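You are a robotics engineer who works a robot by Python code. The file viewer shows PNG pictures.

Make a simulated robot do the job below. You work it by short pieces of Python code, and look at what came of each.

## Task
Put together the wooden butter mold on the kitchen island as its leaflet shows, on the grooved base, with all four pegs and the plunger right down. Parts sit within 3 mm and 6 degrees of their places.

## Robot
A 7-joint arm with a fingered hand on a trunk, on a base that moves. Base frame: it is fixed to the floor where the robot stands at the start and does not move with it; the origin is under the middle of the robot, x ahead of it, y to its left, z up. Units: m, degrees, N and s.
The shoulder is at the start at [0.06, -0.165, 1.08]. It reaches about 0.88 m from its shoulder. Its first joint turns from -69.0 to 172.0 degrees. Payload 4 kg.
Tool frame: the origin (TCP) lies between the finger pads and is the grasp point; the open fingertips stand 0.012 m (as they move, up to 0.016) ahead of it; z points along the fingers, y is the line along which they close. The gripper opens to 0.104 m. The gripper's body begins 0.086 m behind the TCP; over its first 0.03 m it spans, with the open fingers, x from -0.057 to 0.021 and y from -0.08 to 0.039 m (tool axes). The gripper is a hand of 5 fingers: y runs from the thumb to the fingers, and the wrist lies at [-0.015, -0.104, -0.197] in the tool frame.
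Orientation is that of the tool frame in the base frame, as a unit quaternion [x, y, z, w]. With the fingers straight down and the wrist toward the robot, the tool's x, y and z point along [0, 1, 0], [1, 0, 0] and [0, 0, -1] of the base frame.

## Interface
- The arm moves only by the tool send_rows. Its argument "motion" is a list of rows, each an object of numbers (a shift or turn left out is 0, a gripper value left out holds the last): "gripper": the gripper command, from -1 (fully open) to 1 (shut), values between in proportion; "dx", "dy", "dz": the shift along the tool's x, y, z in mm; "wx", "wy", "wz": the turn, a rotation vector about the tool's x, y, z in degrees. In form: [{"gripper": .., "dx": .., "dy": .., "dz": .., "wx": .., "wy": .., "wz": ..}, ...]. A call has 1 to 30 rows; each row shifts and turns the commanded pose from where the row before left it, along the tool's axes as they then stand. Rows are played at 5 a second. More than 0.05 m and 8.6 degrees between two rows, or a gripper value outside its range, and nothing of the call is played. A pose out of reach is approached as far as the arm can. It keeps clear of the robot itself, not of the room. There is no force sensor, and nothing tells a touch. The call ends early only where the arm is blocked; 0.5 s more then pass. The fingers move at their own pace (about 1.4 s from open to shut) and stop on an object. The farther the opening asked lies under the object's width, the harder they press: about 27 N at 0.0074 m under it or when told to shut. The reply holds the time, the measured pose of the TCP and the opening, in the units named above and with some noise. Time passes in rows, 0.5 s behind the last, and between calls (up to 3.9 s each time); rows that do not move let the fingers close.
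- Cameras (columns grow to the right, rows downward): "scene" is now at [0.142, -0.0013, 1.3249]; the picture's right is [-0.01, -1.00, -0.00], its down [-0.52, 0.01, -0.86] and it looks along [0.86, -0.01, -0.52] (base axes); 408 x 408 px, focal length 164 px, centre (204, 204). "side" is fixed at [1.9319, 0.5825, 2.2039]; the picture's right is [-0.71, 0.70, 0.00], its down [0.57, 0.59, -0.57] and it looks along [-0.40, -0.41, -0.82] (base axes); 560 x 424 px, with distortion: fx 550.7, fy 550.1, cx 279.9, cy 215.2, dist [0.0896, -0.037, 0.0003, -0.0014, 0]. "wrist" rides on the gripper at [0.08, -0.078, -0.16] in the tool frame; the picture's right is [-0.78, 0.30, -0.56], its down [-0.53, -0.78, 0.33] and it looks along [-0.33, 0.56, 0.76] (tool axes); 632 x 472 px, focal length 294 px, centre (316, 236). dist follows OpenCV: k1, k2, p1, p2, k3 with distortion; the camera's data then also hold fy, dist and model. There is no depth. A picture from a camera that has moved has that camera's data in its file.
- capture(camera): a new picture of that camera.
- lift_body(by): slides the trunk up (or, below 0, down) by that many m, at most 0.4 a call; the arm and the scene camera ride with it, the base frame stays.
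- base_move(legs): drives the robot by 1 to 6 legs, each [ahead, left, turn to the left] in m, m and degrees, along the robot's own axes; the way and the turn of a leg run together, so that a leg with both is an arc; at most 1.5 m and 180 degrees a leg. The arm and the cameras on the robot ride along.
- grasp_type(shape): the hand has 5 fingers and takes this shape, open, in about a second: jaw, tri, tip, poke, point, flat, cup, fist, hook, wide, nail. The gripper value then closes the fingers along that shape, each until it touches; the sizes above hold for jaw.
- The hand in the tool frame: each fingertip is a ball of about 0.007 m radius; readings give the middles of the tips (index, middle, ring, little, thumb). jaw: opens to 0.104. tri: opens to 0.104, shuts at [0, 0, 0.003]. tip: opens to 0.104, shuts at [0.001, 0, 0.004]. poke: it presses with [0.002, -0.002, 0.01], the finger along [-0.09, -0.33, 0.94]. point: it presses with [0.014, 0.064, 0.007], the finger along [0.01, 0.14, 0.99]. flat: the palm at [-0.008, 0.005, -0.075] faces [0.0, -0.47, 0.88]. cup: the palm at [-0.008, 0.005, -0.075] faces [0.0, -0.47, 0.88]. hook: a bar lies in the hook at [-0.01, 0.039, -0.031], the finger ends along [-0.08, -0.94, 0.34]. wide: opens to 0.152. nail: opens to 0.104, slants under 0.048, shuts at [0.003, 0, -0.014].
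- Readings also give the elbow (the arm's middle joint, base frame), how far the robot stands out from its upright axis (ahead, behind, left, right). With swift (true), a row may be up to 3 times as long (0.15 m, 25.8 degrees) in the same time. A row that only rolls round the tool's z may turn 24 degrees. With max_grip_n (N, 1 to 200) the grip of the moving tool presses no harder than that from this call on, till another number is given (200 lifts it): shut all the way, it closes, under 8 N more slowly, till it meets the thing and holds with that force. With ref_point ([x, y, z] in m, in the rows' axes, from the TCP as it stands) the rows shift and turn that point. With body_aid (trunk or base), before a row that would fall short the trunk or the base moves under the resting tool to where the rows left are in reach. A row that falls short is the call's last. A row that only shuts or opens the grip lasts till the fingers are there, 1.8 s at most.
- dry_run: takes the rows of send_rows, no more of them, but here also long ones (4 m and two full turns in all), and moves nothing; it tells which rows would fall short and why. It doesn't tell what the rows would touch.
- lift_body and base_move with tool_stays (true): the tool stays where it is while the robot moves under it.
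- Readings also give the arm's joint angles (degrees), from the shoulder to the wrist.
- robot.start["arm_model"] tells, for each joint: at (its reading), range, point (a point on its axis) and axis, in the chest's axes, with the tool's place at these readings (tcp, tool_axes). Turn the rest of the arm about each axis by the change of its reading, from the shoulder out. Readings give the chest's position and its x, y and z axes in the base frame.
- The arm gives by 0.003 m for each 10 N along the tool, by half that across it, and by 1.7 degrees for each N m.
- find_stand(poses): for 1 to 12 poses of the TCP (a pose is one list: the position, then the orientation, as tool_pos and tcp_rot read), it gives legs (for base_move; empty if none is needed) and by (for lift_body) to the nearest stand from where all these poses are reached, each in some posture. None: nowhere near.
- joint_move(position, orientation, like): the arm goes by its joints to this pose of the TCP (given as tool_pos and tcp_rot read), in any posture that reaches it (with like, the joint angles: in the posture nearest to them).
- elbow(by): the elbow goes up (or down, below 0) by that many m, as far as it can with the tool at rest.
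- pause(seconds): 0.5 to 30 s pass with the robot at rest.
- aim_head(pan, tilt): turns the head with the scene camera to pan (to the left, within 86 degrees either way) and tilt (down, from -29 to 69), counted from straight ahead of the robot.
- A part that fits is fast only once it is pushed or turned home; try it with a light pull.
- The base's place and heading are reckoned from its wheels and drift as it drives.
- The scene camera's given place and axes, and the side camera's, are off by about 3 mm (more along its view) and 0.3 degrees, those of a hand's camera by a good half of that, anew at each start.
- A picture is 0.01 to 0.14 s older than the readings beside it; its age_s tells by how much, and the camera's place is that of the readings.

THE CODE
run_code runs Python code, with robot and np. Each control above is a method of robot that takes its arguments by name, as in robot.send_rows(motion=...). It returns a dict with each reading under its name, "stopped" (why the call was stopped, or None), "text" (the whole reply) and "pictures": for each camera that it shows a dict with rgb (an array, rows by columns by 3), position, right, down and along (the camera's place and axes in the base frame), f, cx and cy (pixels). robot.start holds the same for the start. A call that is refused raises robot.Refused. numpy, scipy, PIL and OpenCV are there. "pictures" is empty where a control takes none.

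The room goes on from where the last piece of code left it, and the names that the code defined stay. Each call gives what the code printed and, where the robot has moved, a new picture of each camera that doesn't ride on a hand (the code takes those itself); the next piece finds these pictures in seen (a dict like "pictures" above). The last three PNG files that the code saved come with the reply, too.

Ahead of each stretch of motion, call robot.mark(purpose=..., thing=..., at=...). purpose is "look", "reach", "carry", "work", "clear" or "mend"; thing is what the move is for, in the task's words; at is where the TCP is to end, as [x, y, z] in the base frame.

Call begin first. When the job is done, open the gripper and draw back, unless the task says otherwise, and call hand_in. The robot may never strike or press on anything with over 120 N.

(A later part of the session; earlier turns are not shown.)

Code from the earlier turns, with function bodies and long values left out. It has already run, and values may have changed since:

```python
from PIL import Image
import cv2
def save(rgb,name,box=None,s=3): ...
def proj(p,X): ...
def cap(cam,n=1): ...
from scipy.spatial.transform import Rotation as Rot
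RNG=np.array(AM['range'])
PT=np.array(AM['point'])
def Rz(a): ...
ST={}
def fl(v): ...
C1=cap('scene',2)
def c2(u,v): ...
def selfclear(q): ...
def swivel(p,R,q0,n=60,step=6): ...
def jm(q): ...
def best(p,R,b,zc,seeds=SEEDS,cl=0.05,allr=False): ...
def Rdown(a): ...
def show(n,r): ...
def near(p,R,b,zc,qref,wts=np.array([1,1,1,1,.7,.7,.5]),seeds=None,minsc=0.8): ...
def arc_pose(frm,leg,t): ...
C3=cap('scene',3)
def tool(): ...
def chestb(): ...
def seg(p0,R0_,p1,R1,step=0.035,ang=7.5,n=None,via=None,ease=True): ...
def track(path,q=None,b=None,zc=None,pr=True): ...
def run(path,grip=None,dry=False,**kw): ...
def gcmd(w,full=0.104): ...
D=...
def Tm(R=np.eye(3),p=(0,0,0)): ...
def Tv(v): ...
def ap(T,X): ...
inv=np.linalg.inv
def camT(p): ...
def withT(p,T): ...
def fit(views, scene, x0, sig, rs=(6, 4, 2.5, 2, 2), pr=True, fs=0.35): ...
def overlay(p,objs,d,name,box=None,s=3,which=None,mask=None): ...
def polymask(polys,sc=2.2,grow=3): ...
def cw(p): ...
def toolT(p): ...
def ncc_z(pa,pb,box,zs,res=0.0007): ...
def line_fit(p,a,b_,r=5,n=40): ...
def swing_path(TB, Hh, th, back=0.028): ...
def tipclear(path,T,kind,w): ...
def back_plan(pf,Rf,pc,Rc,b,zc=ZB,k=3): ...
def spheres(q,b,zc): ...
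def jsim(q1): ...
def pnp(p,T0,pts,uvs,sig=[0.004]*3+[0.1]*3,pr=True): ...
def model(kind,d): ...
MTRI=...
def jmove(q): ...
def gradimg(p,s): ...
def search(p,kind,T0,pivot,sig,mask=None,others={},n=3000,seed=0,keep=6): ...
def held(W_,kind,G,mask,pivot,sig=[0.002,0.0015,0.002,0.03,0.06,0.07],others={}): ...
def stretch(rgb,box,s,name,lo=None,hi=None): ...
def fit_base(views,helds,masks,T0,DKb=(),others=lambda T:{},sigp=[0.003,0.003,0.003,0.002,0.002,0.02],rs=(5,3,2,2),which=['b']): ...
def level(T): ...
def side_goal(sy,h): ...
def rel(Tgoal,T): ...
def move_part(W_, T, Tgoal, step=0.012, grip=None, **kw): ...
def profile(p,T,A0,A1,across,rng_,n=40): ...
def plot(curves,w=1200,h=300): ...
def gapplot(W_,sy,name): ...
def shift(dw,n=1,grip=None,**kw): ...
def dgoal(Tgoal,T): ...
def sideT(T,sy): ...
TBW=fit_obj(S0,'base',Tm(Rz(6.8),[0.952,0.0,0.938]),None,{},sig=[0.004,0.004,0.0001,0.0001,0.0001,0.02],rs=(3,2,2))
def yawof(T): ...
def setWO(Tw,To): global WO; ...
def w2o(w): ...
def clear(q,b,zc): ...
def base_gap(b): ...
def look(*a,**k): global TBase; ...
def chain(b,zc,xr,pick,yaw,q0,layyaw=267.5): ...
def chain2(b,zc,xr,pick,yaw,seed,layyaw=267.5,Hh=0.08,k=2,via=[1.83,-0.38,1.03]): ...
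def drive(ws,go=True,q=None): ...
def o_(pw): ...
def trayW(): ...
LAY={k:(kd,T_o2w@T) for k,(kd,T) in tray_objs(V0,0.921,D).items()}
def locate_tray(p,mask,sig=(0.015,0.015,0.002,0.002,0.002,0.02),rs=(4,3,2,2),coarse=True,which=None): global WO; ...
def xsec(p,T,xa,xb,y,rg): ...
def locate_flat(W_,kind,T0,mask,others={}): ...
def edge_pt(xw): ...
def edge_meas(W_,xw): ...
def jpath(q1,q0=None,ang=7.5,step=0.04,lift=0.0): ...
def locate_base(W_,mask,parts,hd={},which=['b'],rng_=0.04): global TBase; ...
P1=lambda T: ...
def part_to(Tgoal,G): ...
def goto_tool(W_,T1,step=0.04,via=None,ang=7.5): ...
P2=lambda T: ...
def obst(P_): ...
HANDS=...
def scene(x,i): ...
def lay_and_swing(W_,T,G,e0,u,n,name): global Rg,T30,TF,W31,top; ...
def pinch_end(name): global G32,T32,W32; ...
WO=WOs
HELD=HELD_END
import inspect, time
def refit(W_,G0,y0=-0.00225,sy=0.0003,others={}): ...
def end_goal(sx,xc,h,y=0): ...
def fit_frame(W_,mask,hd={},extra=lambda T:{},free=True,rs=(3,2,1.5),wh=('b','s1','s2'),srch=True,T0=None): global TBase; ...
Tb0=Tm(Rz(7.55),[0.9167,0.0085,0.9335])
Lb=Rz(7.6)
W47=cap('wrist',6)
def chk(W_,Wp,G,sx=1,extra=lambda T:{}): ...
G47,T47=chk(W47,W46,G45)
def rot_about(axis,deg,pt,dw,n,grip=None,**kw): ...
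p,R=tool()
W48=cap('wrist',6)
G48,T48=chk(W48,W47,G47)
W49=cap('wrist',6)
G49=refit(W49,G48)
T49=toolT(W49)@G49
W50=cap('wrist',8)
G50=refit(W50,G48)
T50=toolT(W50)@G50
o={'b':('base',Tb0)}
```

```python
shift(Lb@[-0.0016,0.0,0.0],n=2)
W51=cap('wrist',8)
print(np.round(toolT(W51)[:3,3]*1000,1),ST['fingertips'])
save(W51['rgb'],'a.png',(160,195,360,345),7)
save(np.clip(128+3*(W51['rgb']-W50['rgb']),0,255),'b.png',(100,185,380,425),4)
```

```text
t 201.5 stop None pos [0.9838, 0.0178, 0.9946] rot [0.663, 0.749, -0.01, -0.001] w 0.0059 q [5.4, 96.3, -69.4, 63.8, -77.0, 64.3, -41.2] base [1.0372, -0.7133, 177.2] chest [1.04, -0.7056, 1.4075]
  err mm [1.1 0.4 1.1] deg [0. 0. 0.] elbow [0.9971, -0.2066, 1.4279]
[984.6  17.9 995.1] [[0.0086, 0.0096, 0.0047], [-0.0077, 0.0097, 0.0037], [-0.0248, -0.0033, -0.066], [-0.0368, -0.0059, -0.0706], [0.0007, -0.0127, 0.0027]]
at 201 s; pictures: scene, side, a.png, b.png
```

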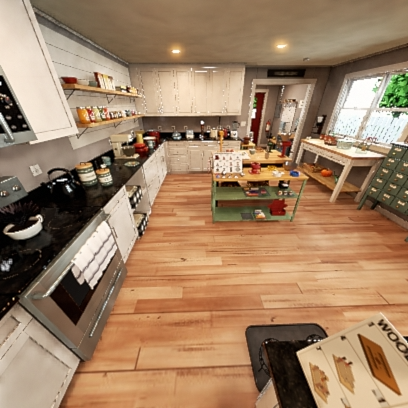

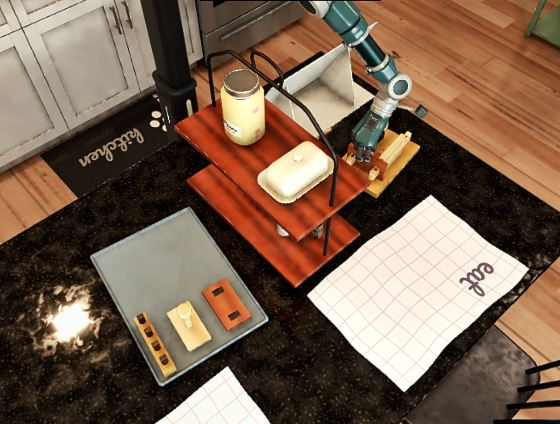

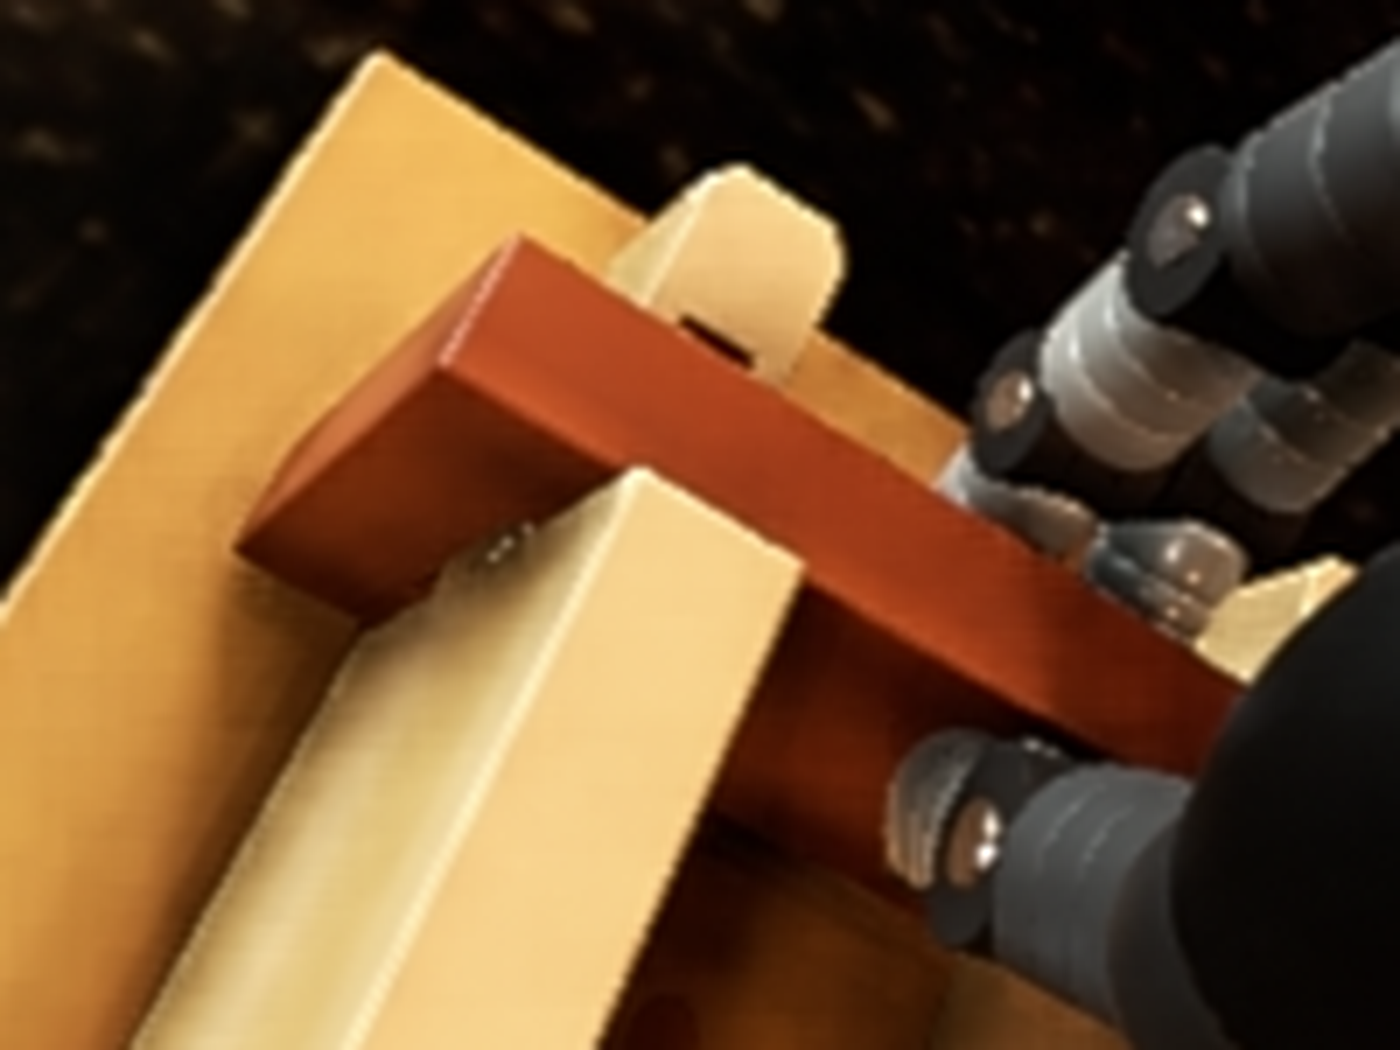

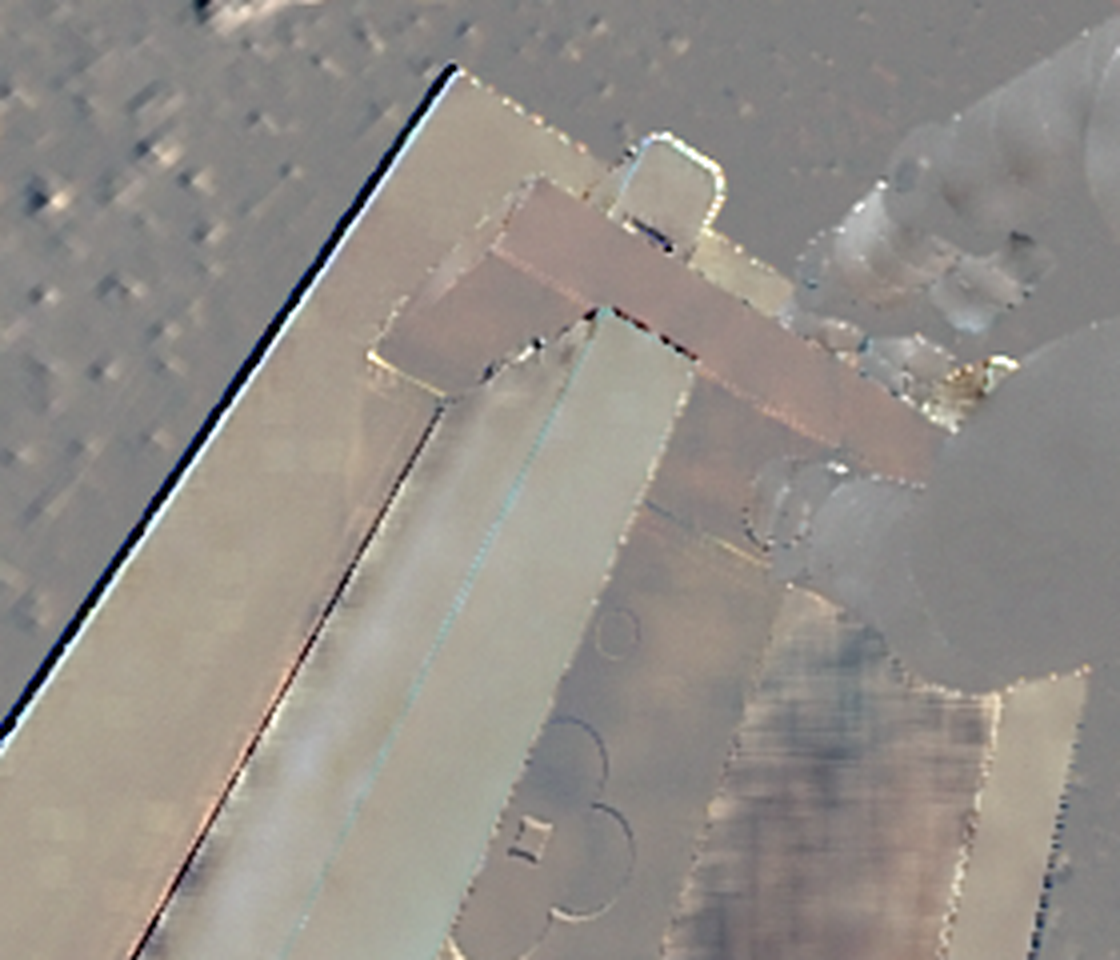

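```python
p,R=tool()
rot_about(Lb[:,1],1.6,p+[0,0,0.008],Lb@[0.0,0,-0.0016],3)
W52=cap('wrist',8)
print(np.round(toolT(W52)[:3,3]*1000,1),ST['fingertips'])
save(W52['rgb'],'a.png',(160,195,360,345),7)
save(W52['rgb'],'b.png',(0,150,400,472),3)
```

```text
t 202.4 stop None pos [0.9824, 0.019, 0.9927] rot [0.662, 0.749, -0.023, -0.01] w 0.006 q [5.2, 96.8, -70.2, 64.0, -75.0, 62.4, -42.3] base [1.0372, -0.7133, 177.2] chest [1.0401, -0.7055, 1.4075]
  err mm [-1.2  1.2 -0.3] deg [-0.22  0.18  0.08] elbow [0.9919, -0.2064, 1.4308]
[982.8  17.8 993.6] [[0.0086, 0.0096, 0.0047], [-0.0077, 0.0097, 0.0037], [-0.0248, -0.0033, -0.066], [-0.0368, -0.0059, -0.0706], [0.0007, -0.0127, 0.0027]]
at 202 s; pictures: scene, side, a.png, b.png
```

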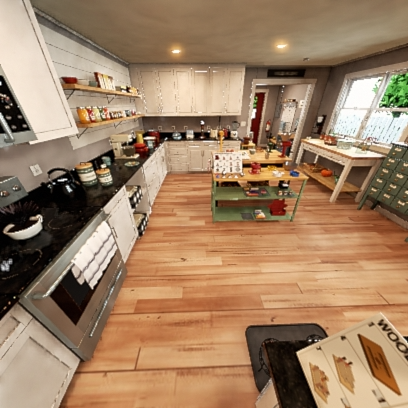

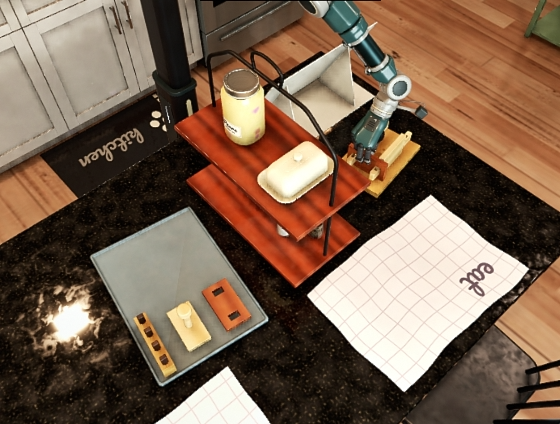

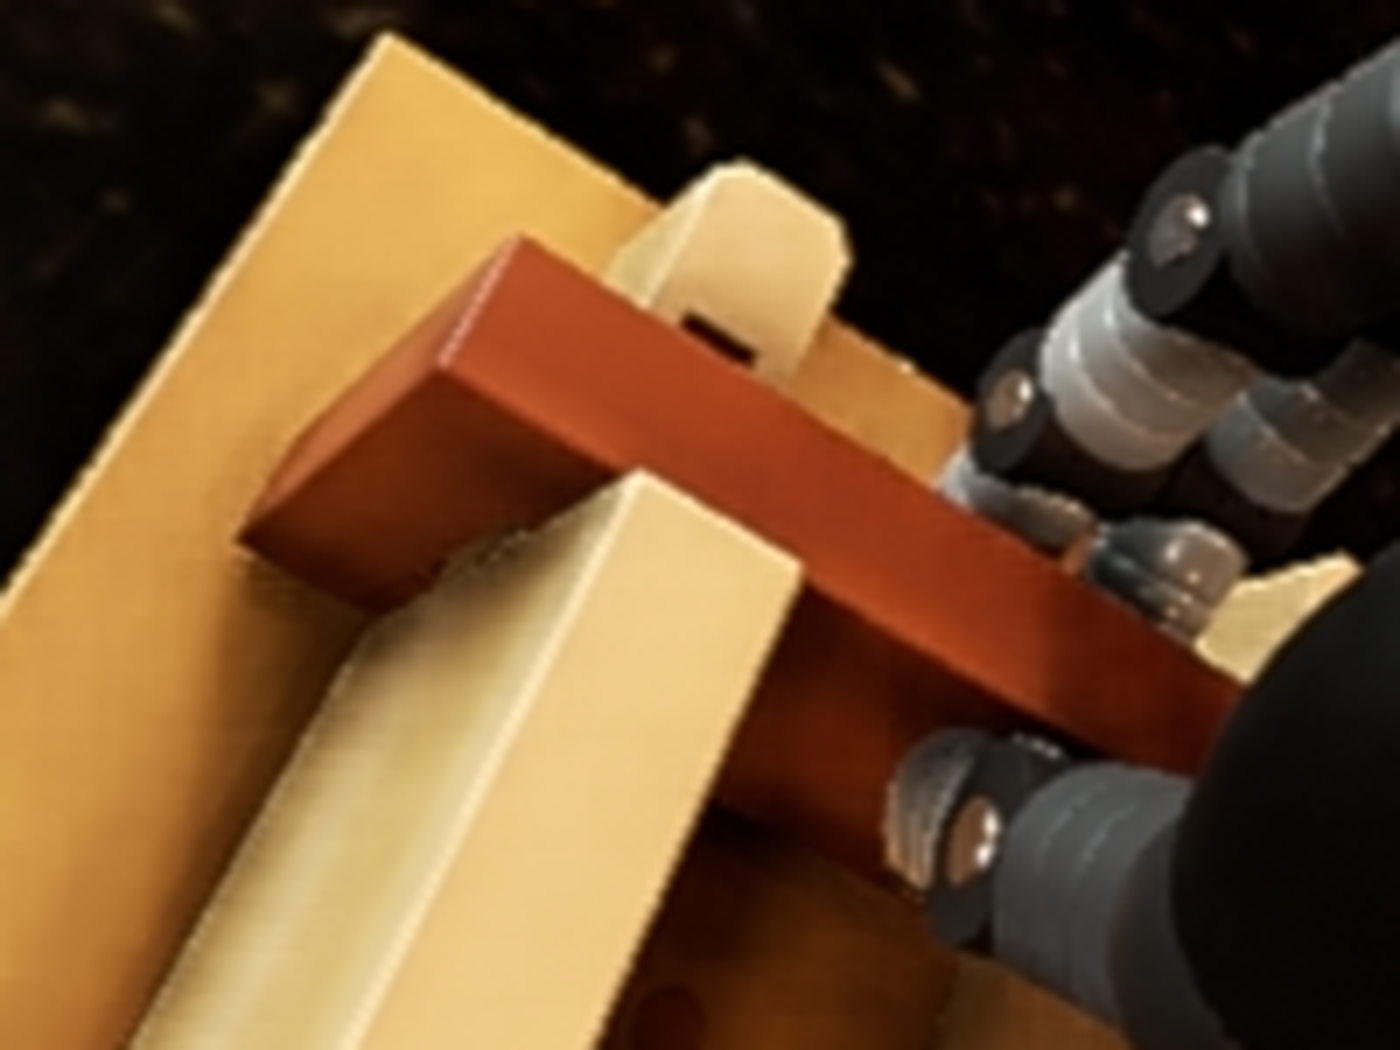

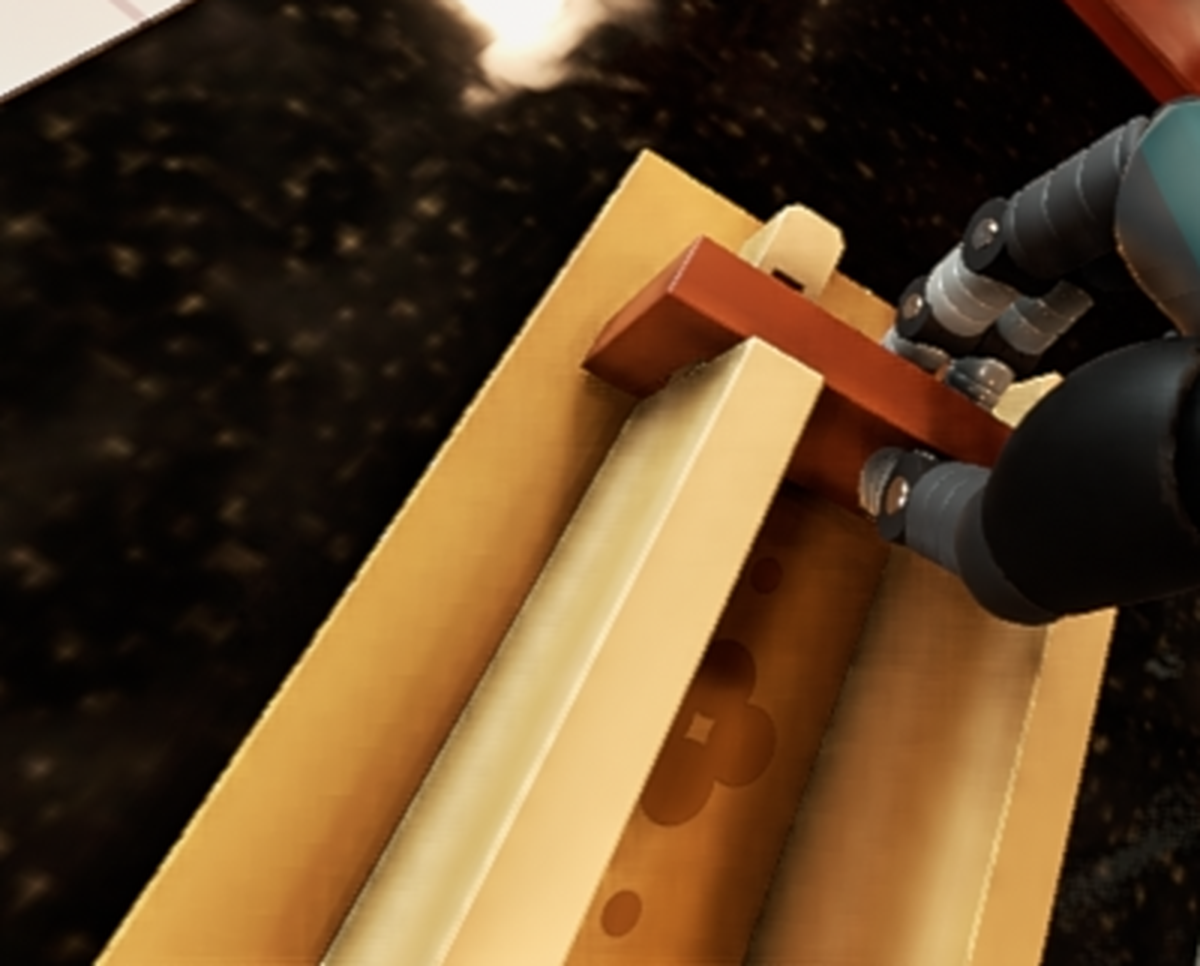

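```python
print(RNG.T,ST['trunk travel left (down, up)'],ST['stands out'],PT,HANDS)
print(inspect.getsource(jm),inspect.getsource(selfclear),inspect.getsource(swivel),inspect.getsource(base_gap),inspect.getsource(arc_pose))
print(WO,{k:(v[0],np.round(v[1][:3,3],4),round(yawof(v[1]),1)) for k,v in LAY.items()})
print(np.round(ap(WO,[*chestb()[0][:2],0]),3),chestb()[0][2]+yawof(WO))
```

```text
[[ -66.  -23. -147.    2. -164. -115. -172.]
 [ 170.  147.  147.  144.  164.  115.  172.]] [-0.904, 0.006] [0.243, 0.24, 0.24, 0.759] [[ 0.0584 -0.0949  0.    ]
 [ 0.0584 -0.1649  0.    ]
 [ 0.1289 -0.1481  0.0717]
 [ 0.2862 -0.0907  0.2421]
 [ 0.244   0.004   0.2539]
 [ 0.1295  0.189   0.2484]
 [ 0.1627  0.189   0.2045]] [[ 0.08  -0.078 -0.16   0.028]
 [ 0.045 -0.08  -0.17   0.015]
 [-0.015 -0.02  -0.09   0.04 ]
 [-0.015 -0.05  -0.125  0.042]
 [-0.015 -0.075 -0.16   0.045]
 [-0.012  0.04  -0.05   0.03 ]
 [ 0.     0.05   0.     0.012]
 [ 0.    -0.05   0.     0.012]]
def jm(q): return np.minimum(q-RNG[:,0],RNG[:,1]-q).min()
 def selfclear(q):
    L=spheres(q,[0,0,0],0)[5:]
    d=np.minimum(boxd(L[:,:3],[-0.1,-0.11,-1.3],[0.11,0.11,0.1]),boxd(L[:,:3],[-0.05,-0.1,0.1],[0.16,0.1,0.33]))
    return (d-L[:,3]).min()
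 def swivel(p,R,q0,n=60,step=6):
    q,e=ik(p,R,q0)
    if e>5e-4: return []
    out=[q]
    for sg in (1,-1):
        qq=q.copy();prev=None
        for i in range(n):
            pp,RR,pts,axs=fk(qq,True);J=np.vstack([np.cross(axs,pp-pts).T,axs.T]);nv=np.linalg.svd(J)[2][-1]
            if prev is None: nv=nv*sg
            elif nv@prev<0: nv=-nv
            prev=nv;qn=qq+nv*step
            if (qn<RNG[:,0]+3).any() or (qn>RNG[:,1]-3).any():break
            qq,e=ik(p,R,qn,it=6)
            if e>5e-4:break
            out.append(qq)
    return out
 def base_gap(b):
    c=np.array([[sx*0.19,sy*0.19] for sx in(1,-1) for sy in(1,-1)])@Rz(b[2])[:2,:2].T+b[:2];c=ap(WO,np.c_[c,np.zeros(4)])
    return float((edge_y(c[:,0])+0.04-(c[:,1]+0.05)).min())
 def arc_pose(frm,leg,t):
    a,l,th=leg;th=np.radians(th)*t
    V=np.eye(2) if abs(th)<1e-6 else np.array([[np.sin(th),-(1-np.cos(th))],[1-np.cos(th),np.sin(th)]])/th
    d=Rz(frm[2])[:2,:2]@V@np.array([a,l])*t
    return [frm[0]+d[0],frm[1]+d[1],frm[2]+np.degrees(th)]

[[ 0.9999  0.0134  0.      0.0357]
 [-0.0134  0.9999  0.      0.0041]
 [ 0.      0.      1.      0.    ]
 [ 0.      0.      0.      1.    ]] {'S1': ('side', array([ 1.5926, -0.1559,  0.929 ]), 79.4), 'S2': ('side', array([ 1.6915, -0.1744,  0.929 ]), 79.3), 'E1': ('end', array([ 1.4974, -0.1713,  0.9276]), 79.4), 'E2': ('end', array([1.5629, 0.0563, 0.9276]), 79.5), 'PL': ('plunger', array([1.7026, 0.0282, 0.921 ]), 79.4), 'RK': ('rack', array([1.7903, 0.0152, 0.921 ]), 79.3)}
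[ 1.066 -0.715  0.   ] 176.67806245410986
at 202 s; pictures: none, as the robot has not moved
```

```python
WOk=WO.copy();WO=np.eye(4);HELDk=HELD.copy()
HELD_PEG=np.array([[0,0,0.04,0.008]]);HELD=HELD_PEG
RKT=LAY['RK'][1];qnow=np.array(ST['joint angles'])
for xs in (1.72,1.8,1.9,2.0):
  for hd_ in (178,):
    b=[xs,-0.745,hd_];print('stand',b,'gap',round(base_gap(b),3))
    for k in (-0.06,0.06):
        pp=ap(RKT,[k,0,0]);pp[2]=0.988
        r=near(pp,Rdown(79.3),b,1.405,np.array([20,95,-65,55,-85,45,-105]));show('  peg %.2f'%k,r)
for xs in (1.0,1.06,1.15):
    b=[xs,-0.716,177];print('stand',b,'gap',round(base_gap(b),3))
    for sx in (1,-1):
      for sy in (1,-1):
        pp=ap(TBW,[sx*0.081,sy*0.04,0.085]);r=near(pp,Rdown(6.8),b,1.405,qnow);show('  hole %d %d'%(sx,sy),r)
WO=WOk;HELD=HELDk
```

```text
stand [1.72, -0.745, 178] gap 0.033
  peg -0.06 None
  peg 0.06 None
stand [1.8, -0.745, 178] gap 0.03
  peg -0.06 None
  peg 0.06 None
stand [1.9, -0.745, 178] gap 0.025
  peg -0.06 None
  peg 0.06 None
stand [2.0, -0.745, 178] gap 0.021
  peg -0.06 None
  peg 0.06 None
stand [1.0, -0.716, 177] gap 0.036
  hole 1 1 (1.1, [2, 99, -80, 56, -63, 57, -56], 0.055, ('counter', 24))
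  hole 1 -1 (1.1, [0, 109, -83, 82, -69, 47, -39], 0.055, ('counter', 24))
  hole -1 1 (1.1, [21, 87, -59, 52, -95, 85, -43], 0.055, ('counter', 24))
  hole -1 -1 (1.1, [8, 99, -59, 78, -87, 76, -26], 0.055, ('counter', 24))
stand [1.06, -0.716, 177] gap 0.033
  hole 1 1 (1.1, [6, 96, -69, 54, -75, 67, -50], 0.055, ('counter', 24))
  hole 1 -1 (1.1, [3, 106, -74, 80, -75, 58, -34], 0.055, ('counter', 24))
  hole -1 1 (1.1, [37, 77, -60, 41, -107, 93, -46], 0.055, ('counter', 24))
  hole -1 -1 (1.1, [20, 90, -55, 71, -96, 89, -26], 0.055, ('counter', 24))
stand [1.15, -0.716, 177] gap 0.029
  hole 1 1 (1.1, [22, 85, -59, 45, -96, 84, -48], 0.055, ('counter', 24))
  hole 1 -1 (1.1, [8, 98, -60, 74, -86, 75, -30], 0.055, ('counter', 24))
  hole -1 1 None
  hole -1 -1 (0.84, [54, 76, -78, 55, -103, 98, -30], 0.055, ('counter', 24))
at 202 s; pictures: none, as the robot has not moved
```

```python
WO=np.eye(4);HELD=np.zeros((0,4))
_obst1=obst
IGN=set()
def obst(P_):
    d=_obst1(P_)
    return {k:v for k,v in d.items() if k not in IGN}
IGN={'rack'}
for xs in (1.72,1.8,1.9,2.0):
    b=[xs,-0.745,178];print('stand',b,'gap',round(base_gap(b),3))
    for k in (-0.06,0.06):
        pp=ap(RKT,[k,0,0]);pp[2]=0.988
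        r=near(pp,Rdown(79.3),b,1.405,np.array([20,95,-65,55,-85,45,-105]));show('  peg %.2f'%k,r)
IGN=set();WO=WOk;HELD=HELDk
```

```text
stand [1.72, -0.745, 178] gap 0.033
  peg -0.06 (0.71, [81, 133, -133, 90, -145, 31, -77], 0.056, ('counter', 22))
  peg 0.06 (1.12, [-16, 93, -100, 55, -88, -16, -70], 0.056, ('counter', 23))
stand [1.8, -0.745, 178] gap 0.03
  peg -0.06 (0.8, [57, 115, -124, 93, -148, 31, -49], 0.056, ('counter', 22))
  peg 0.06 (1.12, [8, 97, -102, 60, -69, 1, -102], 0.056, ('counter', 23))
stand [1.9, -0.745, 178] gap 0.025
  peg -0.06 (1.12, [18, 105, -87, 92, -138, 34, -43], 0.056, ('counter', 22))
  peg 0.06 (1.12, [7, 96, -82, 60, -97, 18, -85], 0.056, ('counter', 22))
stand [2.0, -0.745, 178] gap 0.021
  peg -0.06 (1.12, [13, 98, -66, 85, -127, 46, -58], 0.056, ('counter', 23))
  peg 0.06 (1.12, [16, 88, -67, 53, -106, 36, -91], 0.056, ('counter', 23))
at 202 s; pictures: none, as the robot has not moved
```

```python
WO=np.eye(4);HELD=HELD_PEG
qM=np.array([5,115,-70,80,-72,65,-42.]);qR=np.array([13,105,-68,75,-112,40,-75.])
def ymax(q,b):
    L=spheres(q,b,1.405);return (L[:,1]+L[:,3]).max()
b=[1.06,-0.716,177.];cands=[]
for a in (0.2,0.3,0.4,0.48):
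  for y in (-0.50,-0.44):
    for z in (1.24,1.32):
      for yw in (30,55,80,105):
        pp=np.array([b[0]-a,y,z]);res=best(pp,Rdown(yw),b,1.405,[[70,115,-70,100,-80,60,-50],[110,80,-60,110,-100,90,-50]],allr=True)
        if not res: continue
        for sc,q,c in res:
            ym=ymax(q,b)
            if sc>0.8 and ym<-0.355:
                w=np.array([1,1,1,1,.7,.7,.5]);cands.append((np.linalg.norm((q-qM)*w)+np.linalg.norm((q-qR)*w),a,y,z,yw,ym,sc,q))
cands.sort(key=lambda c:c[0]);seen_=set()
for c in cands:
    if c[1:5] in seen_: continue
    seen_.add(c[1:5]);print(np.round(c[:7],3),np.round(c[7]))
    if len(seen_)>14: break
WO=WOk;HELD=HELDk
```

```text
at 202 s; pictures: none, as the robot has not moved
```

```python
WO=np.eye(4);HELD=HELD_PEG
t0=time.time()
for a in (0.25,0.38,0.5):
  for y in (-0.58,-0.46):
    for z in (1.1,1.25):
      for yw in (40,80,120):
        pp=np.array([b[0]-a,y,z]);res=best(pp,Rdown(yw),b,1.405,[[70,115,-70,100,-80,60,-50],[110,80,-60,110,-100,90,-50],[60,60,0,100,-100,60,-50]],allr=True)
        if not res: print(a,y,z,yw,None);continue
        rr=[(ymax(q,b),sc,q) for sc,q,c in res if jm(q)>10 and selfclear(q)>0.02]
        if rr:
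            ym,sc,q=min(rr,key=lambda r:max(r[0],-0.37)+0.0002*np.linalg.norm(r[2]-(qM+qR)/2));print(a,y,z,yw,round(ym,3),round(sc,2),np.round(q))
print(time.time()-t0)
WO=WOk;HELD=HELDk
```

```text
0.25 -0.58 1.1 40 -0.359 0.57 [ 111.   22. -136.  131.  -65.   72.   44.]
0.25 -0.58 1.1 120 None
0.25 -0.58 1.25 40 -0.363 0.5 [ 143.   22. -135.  134.  -37.   80.   27.]
0.25 -0.58 1.25 80 None
0.25 -0.58 1.25 120 None
0.25 -0.46 1.1 80 None
0.25 -0.46 1.1 120 None
0.25 -0.46 1.25 80 None
0.25 -0.46 1.25 120 None
0.38 -0.58 1.1 40 -0.369 0.63 [ 109.   20. -134.  106.  -61.   83.   24.]
0.38 -0.58 1.1 80 -0.369 0.87 [ 107.   20. -130.  118.  -85.   90.    7.]
0.38 -0.58 1.1 120 -0.359 0.63 [ 110.   22. -134.  131. -110.   87.  -13.]
0.38 -0.58 1.25 40 -0.378 0.52 [ 133.   19. -137.  109.  -43.   91.   15.]
0.38 -0.58 1.25 80 -0.376 0.83 [ 134.   20. -130.  120.  -63.   91.   -6.]
0.38 -0.46 1.1 40 -0.264 0.61 [ 109.   41. -135.  109.  -75.   91.   15.]
0.38 -0.46 1.1 80 -0.253 0.72 [ 107.   43. -133.  123. -100.   95.   -6.]
0.38 -0.46 1.25 40 -0.259 0.55 [ 130.   42. -134.  112.  -61.  104.   10.]
0.38 -0.46 1.25 80 -0.258 0.56 [ 136.   43. -136.  126.  -79.   99.  -17.]
0.5 -0.58 1.1 40 -0.377 0.55 [  93.   19. -115.   77.  -73.  104.   11.]
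0.5 -0.58 1.1 80 -0.375 0.85 [  99.   19. -121.   92.  -90.   98.  -13.]
0.5 -0.58 1.1 120 -0.376 0.54 [ 111.   19. -136.  109. -106.   77.  -32.]
0.5 -0.58 1.25 40 -0.402 0.52 [ 119.   15. -131.   79.  -51.  105.    4.]
0.5 -0.58 1.25 80 -0.378 0.63 [ 120.   19. -123.   95.  -74.  102.  -20.]
0.5 -0.58 1.25 120 -0.366 0.7 [ 132.   21. -133.  112.  -88.   81.  -46.]
0.5 -0.46 1.1 40 -0.332 0.55 [ 105.   27. -136.   80.  -68.   93.   -2.]
0.5 -0.46 1.1 80 -0.314 0.52 [ 109.   30. -137.   97.  -92.   86.  -22.]
0.5 -0.46 1.1 120 -0.256 0.7 [ 108.   43. -133.  113. -120.   80.  -46.]
0.5 -0.46 1.25 80 -0.302 0.72 [ 126.   33. -133.  100.  -82.   98.  -31.]
0.5 -0.46 1.25 120 -0.252 0.73 [ 130.   44. -132.  115. -102.   86.  -59.]
1.5958051681518555
at 202 s; pictures: none, as the robot has not moved
```

```python
HELD=HELD_PEG
p,R=tool();p1=p+[0,0,0.07];b,zc=chestb()
for w,yw in (((0.98,-0.03,1.29),8),((0.96,-0.08,1.29),25),((0.93,-0.10,1.29),40),((0.90,-0.13,1.29),40),((0.96,-0.08,1.29),45)):
    p2=o_(w);path=seg(p1,R,p2,Rdown(yw),step=0.04,via=[p1[0],p1[1],1.22])
    print(w,yw);qs=track(path);L=spheres(qs[-1],b,zc);Lw=ap(WO,L[:,:3]);print('  ymax',round((Lw[:,1]+L[:,3]).max(),3),'xmax',round((Lw[:,0]+L[:,3]).max(),3),'self',round(selfclear(qs[-1]),3))
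HELD=HELDk
```

```text
(0.98, -0.03, 1.29) 8
track n 8 err 0.0 clear 0.096 ('up', 21) at 1 jm 14 qend [  7. 133. -58.  85. -65.  84. -49.]
  ymax 0.068 xmax 1.11 self 0.221
(0.96, -0.08, 1.29) 25
track n 9 err 0.0 clear 0.096 ('up', 21) at 1 jm 5 qend [ 10. 142. -57. 103. -71.  74. -50.]
  ymax -0.011 xmax 1.123 self 0.192
(0.93, -0.1, 1.29) 40
track n 9 err 0.0 clear 0.096 ('up', 21) at 1 jm 3 qend [ 11. 144. -54. 110. -76.  69. -54.]
  ymax -0.054 xmax 1.128 self 0.182
(0.9, -0.13, 1.29) 40
track n 10 err 0.0 clear 0.097 ('up', 21) at 1 jm 3 qend [  8. 144. -47. 113. -75.  72. -49.]
  ymax -0.084 xmax 1.116 self 0.181
(0.96, -0.08, 1.29) 45
track n 9 err 0.0 clear 0.095 ('up', 21) at 1 jm 3 qend [ 18. 144. -60. 110. -82.  67. -61.]
  ymax -0.031 xmax 1.161 self 0.184
at 202 s; pictures: none, as the robot has not moved
```

```python
p2=o_((0.96,-0.08,1.29))
robot.mark(purpose='clear',thing='first end board',at=fl(p2))
p,R=tool();p1=p+Lb@[0.012,0,0.065]
path=[(p,R),(p,R)]+seg(p,R,p1,Rdown(8),n=3,via=p+[0,0,0.04])
run(path,grip=gcmd(0.040))
HELD=np.zeros((0,4))
W53=cap('wrist',10)
save(W53['rgb'],'a.png',(60,200,400,455),4)
old=[(k,np.round(v['position'],2).tolist(),np.round(v['along'],2).tolist()) for k,v in list(globals().items()) if isinstance(v,dict) and 'rgb' in v and v['rgb'].shape[0]==408]
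print(old)
```

```text
t 205.2 stop None pos [0.9942, 0.0192, 1.0552] rot [0.657, 0.754, 0.001, -0.002] w 0.0395 q [4.8, 106.3, -70.9, 72.1, -74.2, 63.9, -41.7] base [1.0372, -0.7133, 177.2] chest [1.0399, -0.7057, 1.4086]
  err mm [-0.1 -1.4 -2.5] deg [ 0.24  0.1  -0.13] elbow [1.0016, -0.2121, 1.4864]
[('C', [0.14, -0.0, 1.32], [0.86, -0.01, -0.52]), ('C1', [0.33, -0.74, 1.57], [0.61, 0.6, -0.52]), ('C2', [0.86, -0.82, 1.57], [0.0, 0.86, -0.52]), ('C3', [1.5, -0.68, 1.57], [-0.14, 0.84, -0.52]), ('C5', [1.55, -0.65, 1.65], [-0.15, 0.84, -0.52])]
at 205 s; pictures: scene, side, a.png
```

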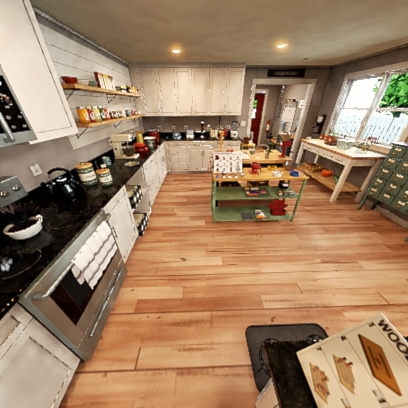

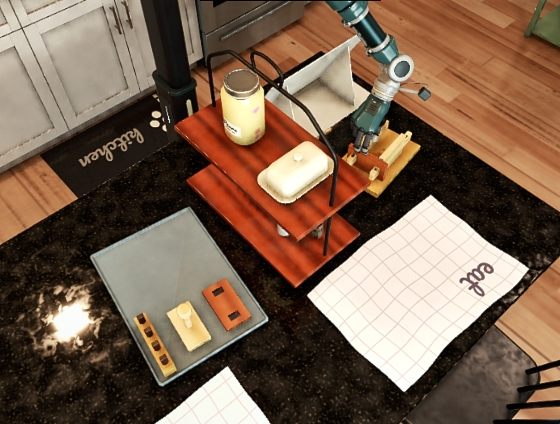

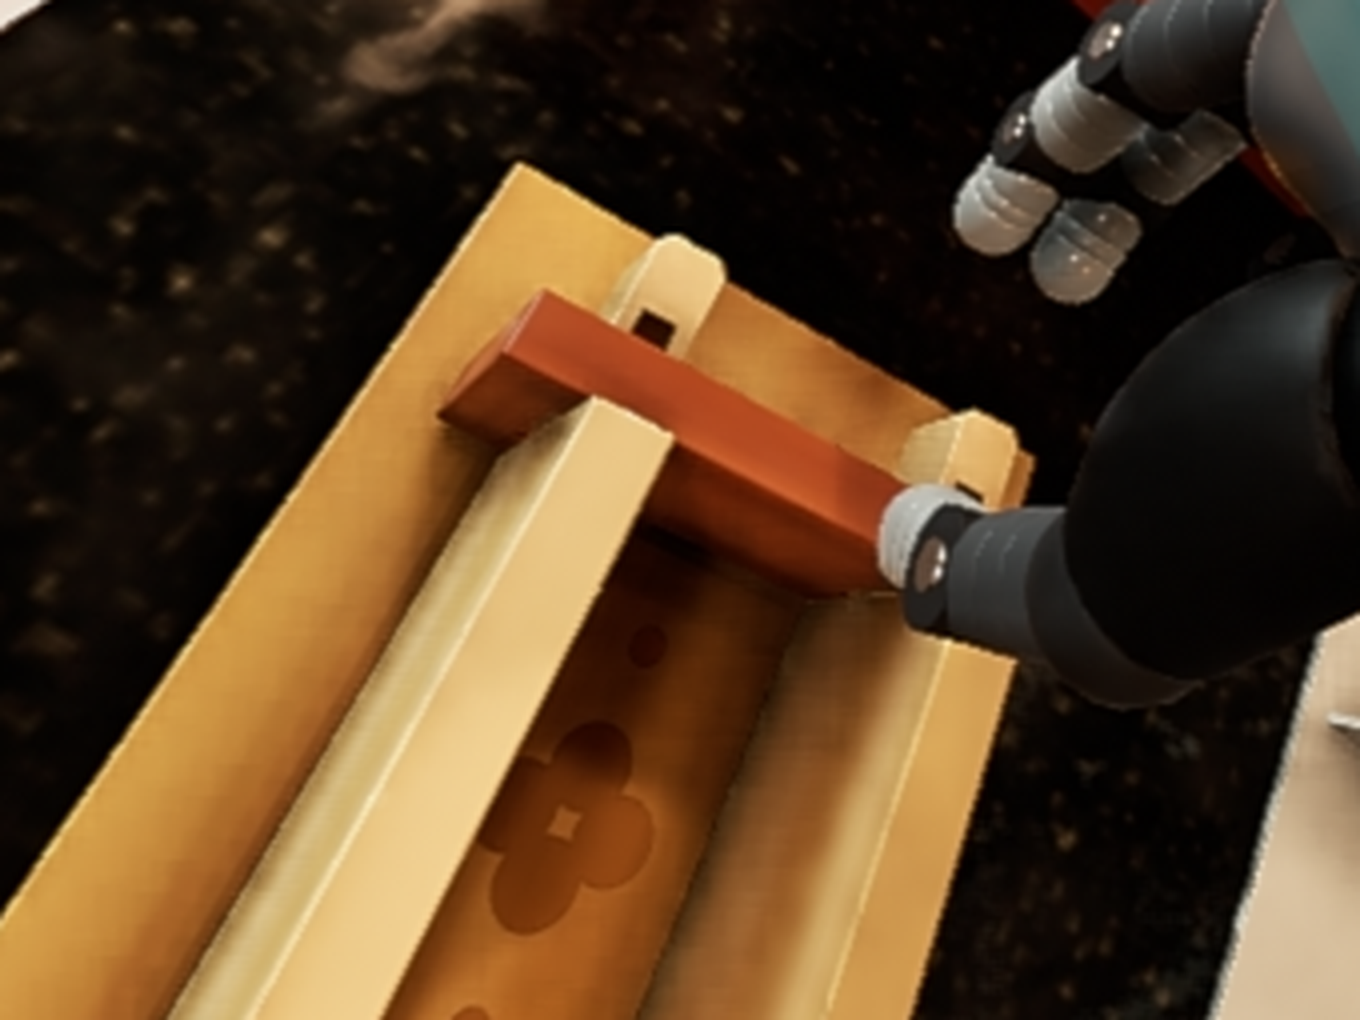

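```python
def endT(T,sx,dx=0): return T@Tm(Rz(90),[sx*0.067+dx,0,0])
P3=lambda T:dict(P2(T),e1=('end',endT(T,1)))
M40=polymask([[(1270,0),(1100,0),(940,190),(960,260),(1070,315),(1360,300),(1360,0)],[(870,480),(870,600),(900,640),(1030,680),(1130,720),(1360,700),(1360,240),(1150,320),(1060,500)]],sc=4.0)
M40=np.roll(np.roll(M40,200,0),60,1)|(MTRI&(np.arange(632)[None]>345))
def bundle(views,masks,hds,parts,T0,keys=(),whs=None,rs=(3,2,1.5),sigk=0.001):
    # one mold, many views; each view's camera may be a little off
    nk=len(keys);x0=np.r_[np.zeros(6),[D[k] for k in keys],np.zeros(6),np.zeros(6),np.zeros(6*len(views))];n=18+nk
    sig=np.r_[[0.003]*3,0.001,0.001,0.01,np.full(nk,sigk),[0.0006,0.0006,0.005]*2,[0.0006,0.0006,0.005]*2,np.tile([0.0006]*3+[0.002]*3,len(views))]
    def scene(x,i):
        d=dict(D);d.update(zip(keys,x[6:6+nk]));T=T0@Tv(x[:6]);o={'b':('base',T)};z=x[6+nk:n].reshape(4,3)
        for k,sy,zz in(('s1',1,z[0]),('s2',-1,z[1])): o[k]=('side',T@Tm(Rz(180+np.degrees(zz[2])),[zz[0],sy*d['GS']/2+zz[1],-d['GD']]))
        for k,sx,zz in(('e1',1,z[2]),('e2',-1,z[3])):
            if k in parts[i]: o[k]=('end',T@Tm(Rz(90+np.degrees(zz[2])),[sx*0.067+zz[0],zz[1],0]))
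        wh=list(o);o.update(hds[i]);p=withT(views[i],camT(cw(views[i]))@Tv(x[n+6*i:n+6*i+6]));return p,o,d,wh,masks[i]
    x=fit(views,scene,x0,sig,rs=rs)
    T=T0@Tv(x[:6]);print('base',np.round(T[:3,3]*1000,1),np.round(np.degrees(Rot.from_matrix(T[:3,:3]).as_rotvec()),2));print({k:round(v*1000,2) for k,v in zip(keys,x[6:6+nk])})
    print('parts dx,dy,yaw',np.round(x[6+nk:n].reshape(4,3)*[1e3,1e3,57.3],2).tolist());print('cams',np.round(x[n:].reshape(-1,6)*[1e3,1e3,1e3,57.3,57.3,57.3],2).tolist())
    return x,scene
x,scn=bundle([W53],[M40],[{}],[('e1',)],Tm(Rz(7.55),[0.9162,0.0085,0.933]))
p,o,d,wh,m=scn(x,0);overlay(p,o,d,'a.png',(60,200,400,455),4,mask=m)
```

```text
fit [((0, 'b'), 359, 0.16), ((0, 's1'), 223, 0.1), ((0, 's2'), 92, 0.17), ((0, 'e1'), 76, 0.43)]
base [913.5   9.8 933.4] [-0.03 -0.01  7.85]
{}
parts dx,dy,yaw [[-0.33, 0.01, -0.02], [-0.41, 0.31, 0.23], [-0.3, 0.29, 0.07], [-0.0, 0.0, 0.0]]
cams [[0.05, -0.01, 0.06, 0.01, -0.29, 0.06]]
at 205 s; pictures: a.png
```

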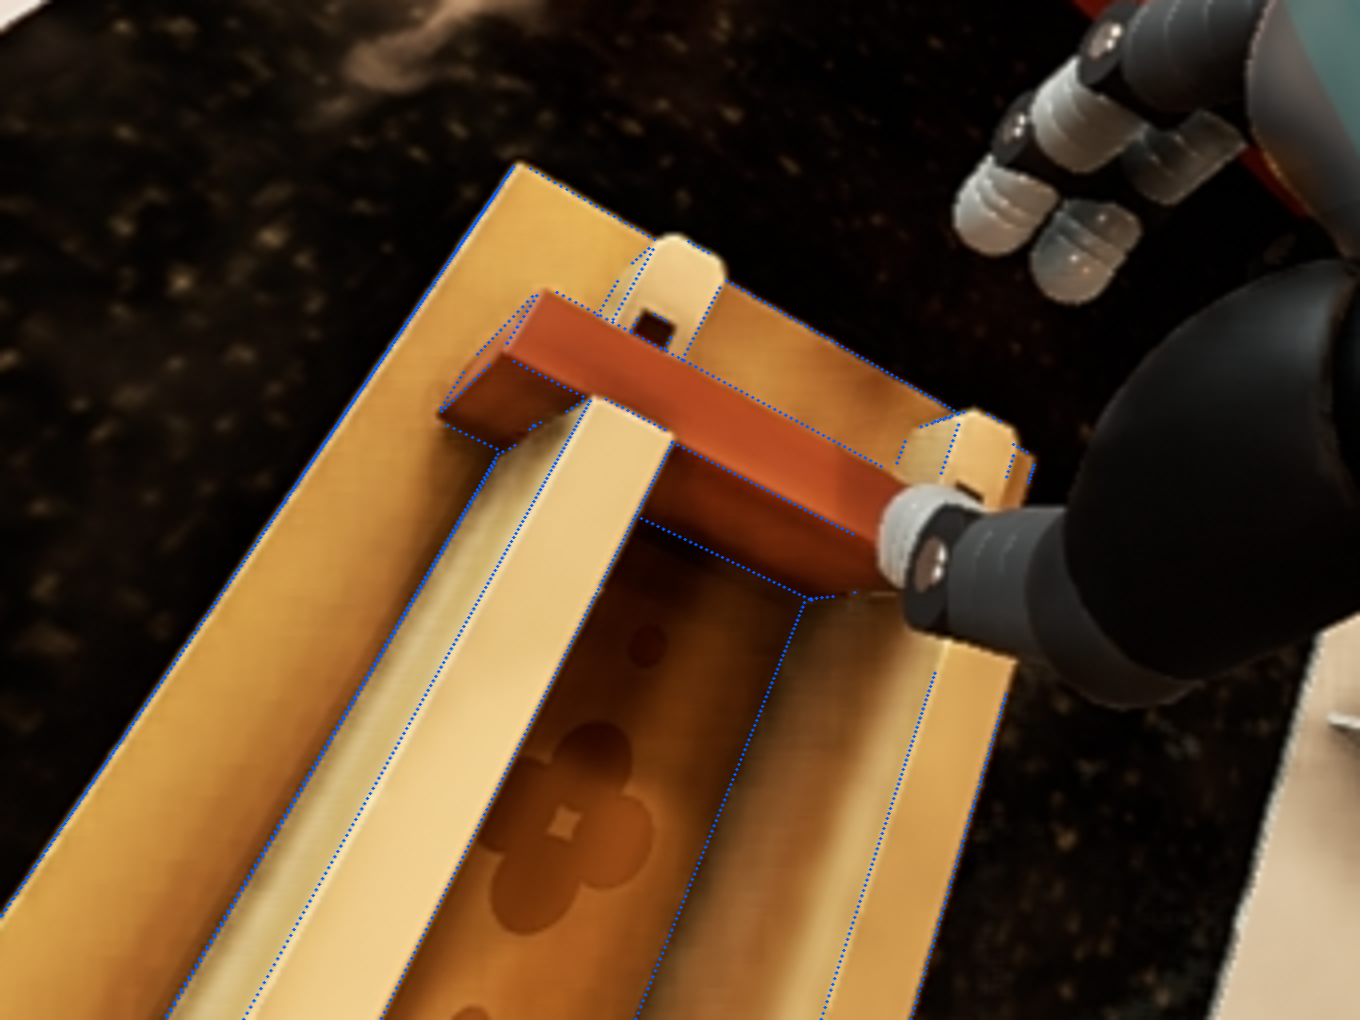

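```python
TBase=level(Tm(Rz(7.85),[0.9135,0.0098,0.9334]));TBW=WO@TBase;print(TBW[:3,3],yawof(TBW))
ims=[]
for pic in (C1,C3):
    im=np.array(Image.fromarray(np.asarray(pic['rgb']).astype(np.uint8)).resize((408*2,408*2),Image.LANCZOS))
    for z in (0.0,):
        X=np.array([[x_,y_,z] for x_ in np.arange(0.8,2.31,0.1) for y_ in (-0.5,-0.92,-1.35)])
        ok=(X-pic['position'])@pic['along']>0.1
        for u in proj(pic,X[ok]): cv2.circle(im,(int(u[0]*2),int(u[1]*2)),3,(0,255,0),-1)
    ims.append(im)
Image.fromarray(np.hstack(ims)).save('a.png')
Sd=cap('side');im=np.array(Image.fromarray(Sd['rgb'].astype(np.uint8)).resize((1120,848),Image.LANCZOS))
for z,col in((0,(0,255,0)),(0.9,(255,0,0))):
    for u in proj(Sd,np.array([[x_,y_,z] for x_ in np.arange(0.8,2.31,0.1) for y_ in (-0.5,-0.92,-1.35)])): cv2.circle(im,(int(u[0]*2),int(u[1]*2)),3,col,-1)
Image.fromarray(im).save('b.png')
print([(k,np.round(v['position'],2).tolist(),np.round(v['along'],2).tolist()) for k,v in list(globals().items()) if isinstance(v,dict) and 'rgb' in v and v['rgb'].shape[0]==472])
```

```text
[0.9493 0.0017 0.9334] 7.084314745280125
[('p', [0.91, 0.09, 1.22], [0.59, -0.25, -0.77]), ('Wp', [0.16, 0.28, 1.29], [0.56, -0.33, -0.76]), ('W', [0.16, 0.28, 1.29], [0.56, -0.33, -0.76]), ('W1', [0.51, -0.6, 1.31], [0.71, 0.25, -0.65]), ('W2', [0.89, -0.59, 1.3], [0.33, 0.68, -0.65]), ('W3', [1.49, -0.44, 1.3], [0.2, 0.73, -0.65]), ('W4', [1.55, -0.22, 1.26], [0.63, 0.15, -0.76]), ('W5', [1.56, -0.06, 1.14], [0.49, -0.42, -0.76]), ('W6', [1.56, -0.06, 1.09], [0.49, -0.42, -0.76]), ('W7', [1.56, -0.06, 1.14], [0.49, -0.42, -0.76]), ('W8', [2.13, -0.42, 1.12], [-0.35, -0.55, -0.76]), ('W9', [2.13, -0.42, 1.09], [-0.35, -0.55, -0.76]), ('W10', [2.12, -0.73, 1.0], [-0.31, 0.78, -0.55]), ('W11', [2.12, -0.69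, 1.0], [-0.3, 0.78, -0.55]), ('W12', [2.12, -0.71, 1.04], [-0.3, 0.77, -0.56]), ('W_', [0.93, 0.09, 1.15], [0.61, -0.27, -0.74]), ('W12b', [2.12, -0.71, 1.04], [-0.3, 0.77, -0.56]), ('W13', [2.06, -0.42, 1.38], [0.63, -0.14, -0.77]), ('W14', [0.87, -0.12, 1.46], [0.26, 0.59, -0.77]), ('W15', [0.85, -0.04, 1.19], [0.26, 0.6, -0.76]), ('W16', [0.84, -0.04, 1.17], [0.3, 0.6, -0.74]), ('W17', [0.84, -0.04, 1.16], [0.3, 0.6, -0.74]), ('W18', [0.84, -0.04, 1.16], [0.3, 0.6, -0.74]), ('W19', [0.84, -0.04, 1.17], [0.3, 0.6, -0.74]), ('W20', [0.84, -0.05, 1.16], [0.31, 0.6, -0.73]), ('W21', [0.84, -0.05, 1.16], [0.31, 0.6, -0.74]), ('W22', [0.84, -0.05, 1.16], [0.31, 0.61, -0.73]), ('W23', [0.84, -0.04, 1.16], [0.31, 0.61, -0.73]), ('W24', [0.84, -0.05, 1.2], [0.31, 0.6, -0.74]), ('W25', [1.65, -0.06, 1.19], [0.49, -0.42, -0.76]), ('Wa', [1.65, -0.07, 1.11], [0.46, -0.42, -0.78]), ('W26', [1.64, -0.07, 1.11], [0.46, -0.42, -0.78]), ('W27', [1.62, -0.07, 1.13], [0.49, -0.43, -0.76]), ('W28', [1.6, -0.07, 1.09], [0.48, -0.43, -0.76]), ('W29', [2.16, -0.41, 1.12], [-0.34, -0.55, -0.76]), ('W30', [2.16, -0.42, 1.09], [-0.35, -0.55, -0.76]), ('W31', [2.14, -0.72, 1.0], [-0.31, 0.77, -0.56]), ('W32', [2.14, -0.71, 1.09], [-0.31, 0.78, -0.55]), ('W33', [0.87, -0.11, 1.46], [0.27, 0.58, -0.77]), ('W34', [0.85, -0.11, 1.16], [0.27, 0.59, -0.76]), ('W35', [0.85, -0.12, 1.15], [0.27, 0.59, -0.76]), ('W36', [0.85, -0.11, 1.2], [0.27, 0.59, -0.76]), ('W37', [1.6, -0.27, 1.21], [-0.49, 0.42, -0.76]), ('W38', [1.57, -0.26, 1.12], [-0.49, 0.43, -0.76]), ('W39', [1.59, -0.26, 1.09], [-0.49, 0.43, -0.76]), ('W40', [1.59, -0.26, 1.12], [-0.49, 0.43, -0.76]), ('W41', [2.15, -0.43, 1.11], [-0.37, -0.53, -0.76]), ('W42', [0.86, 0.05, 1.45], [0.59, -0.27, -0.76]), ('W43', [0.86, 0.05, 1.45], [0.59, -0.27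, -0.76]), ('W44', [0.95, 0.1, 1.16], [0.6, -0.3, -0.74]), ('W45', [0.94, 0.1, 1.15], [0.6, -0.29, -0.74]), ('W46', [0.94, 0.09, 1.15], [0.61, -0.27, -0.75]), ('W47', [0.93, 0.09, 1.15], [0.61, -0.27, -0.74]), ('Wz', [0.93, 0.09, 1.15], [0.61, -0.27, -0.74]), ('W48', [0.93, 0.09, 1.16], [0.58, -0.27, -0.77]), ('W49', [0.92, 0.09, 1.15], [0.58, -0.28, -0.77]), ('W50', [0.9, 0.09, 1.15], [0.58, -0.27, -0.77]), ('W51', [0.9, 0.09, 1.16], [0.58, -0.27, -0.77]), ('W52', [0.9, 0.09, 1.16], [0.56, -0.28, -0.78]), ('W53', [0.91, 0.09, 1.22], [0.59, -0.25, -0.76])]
at 205 s; pictures: a.png, b.png
```

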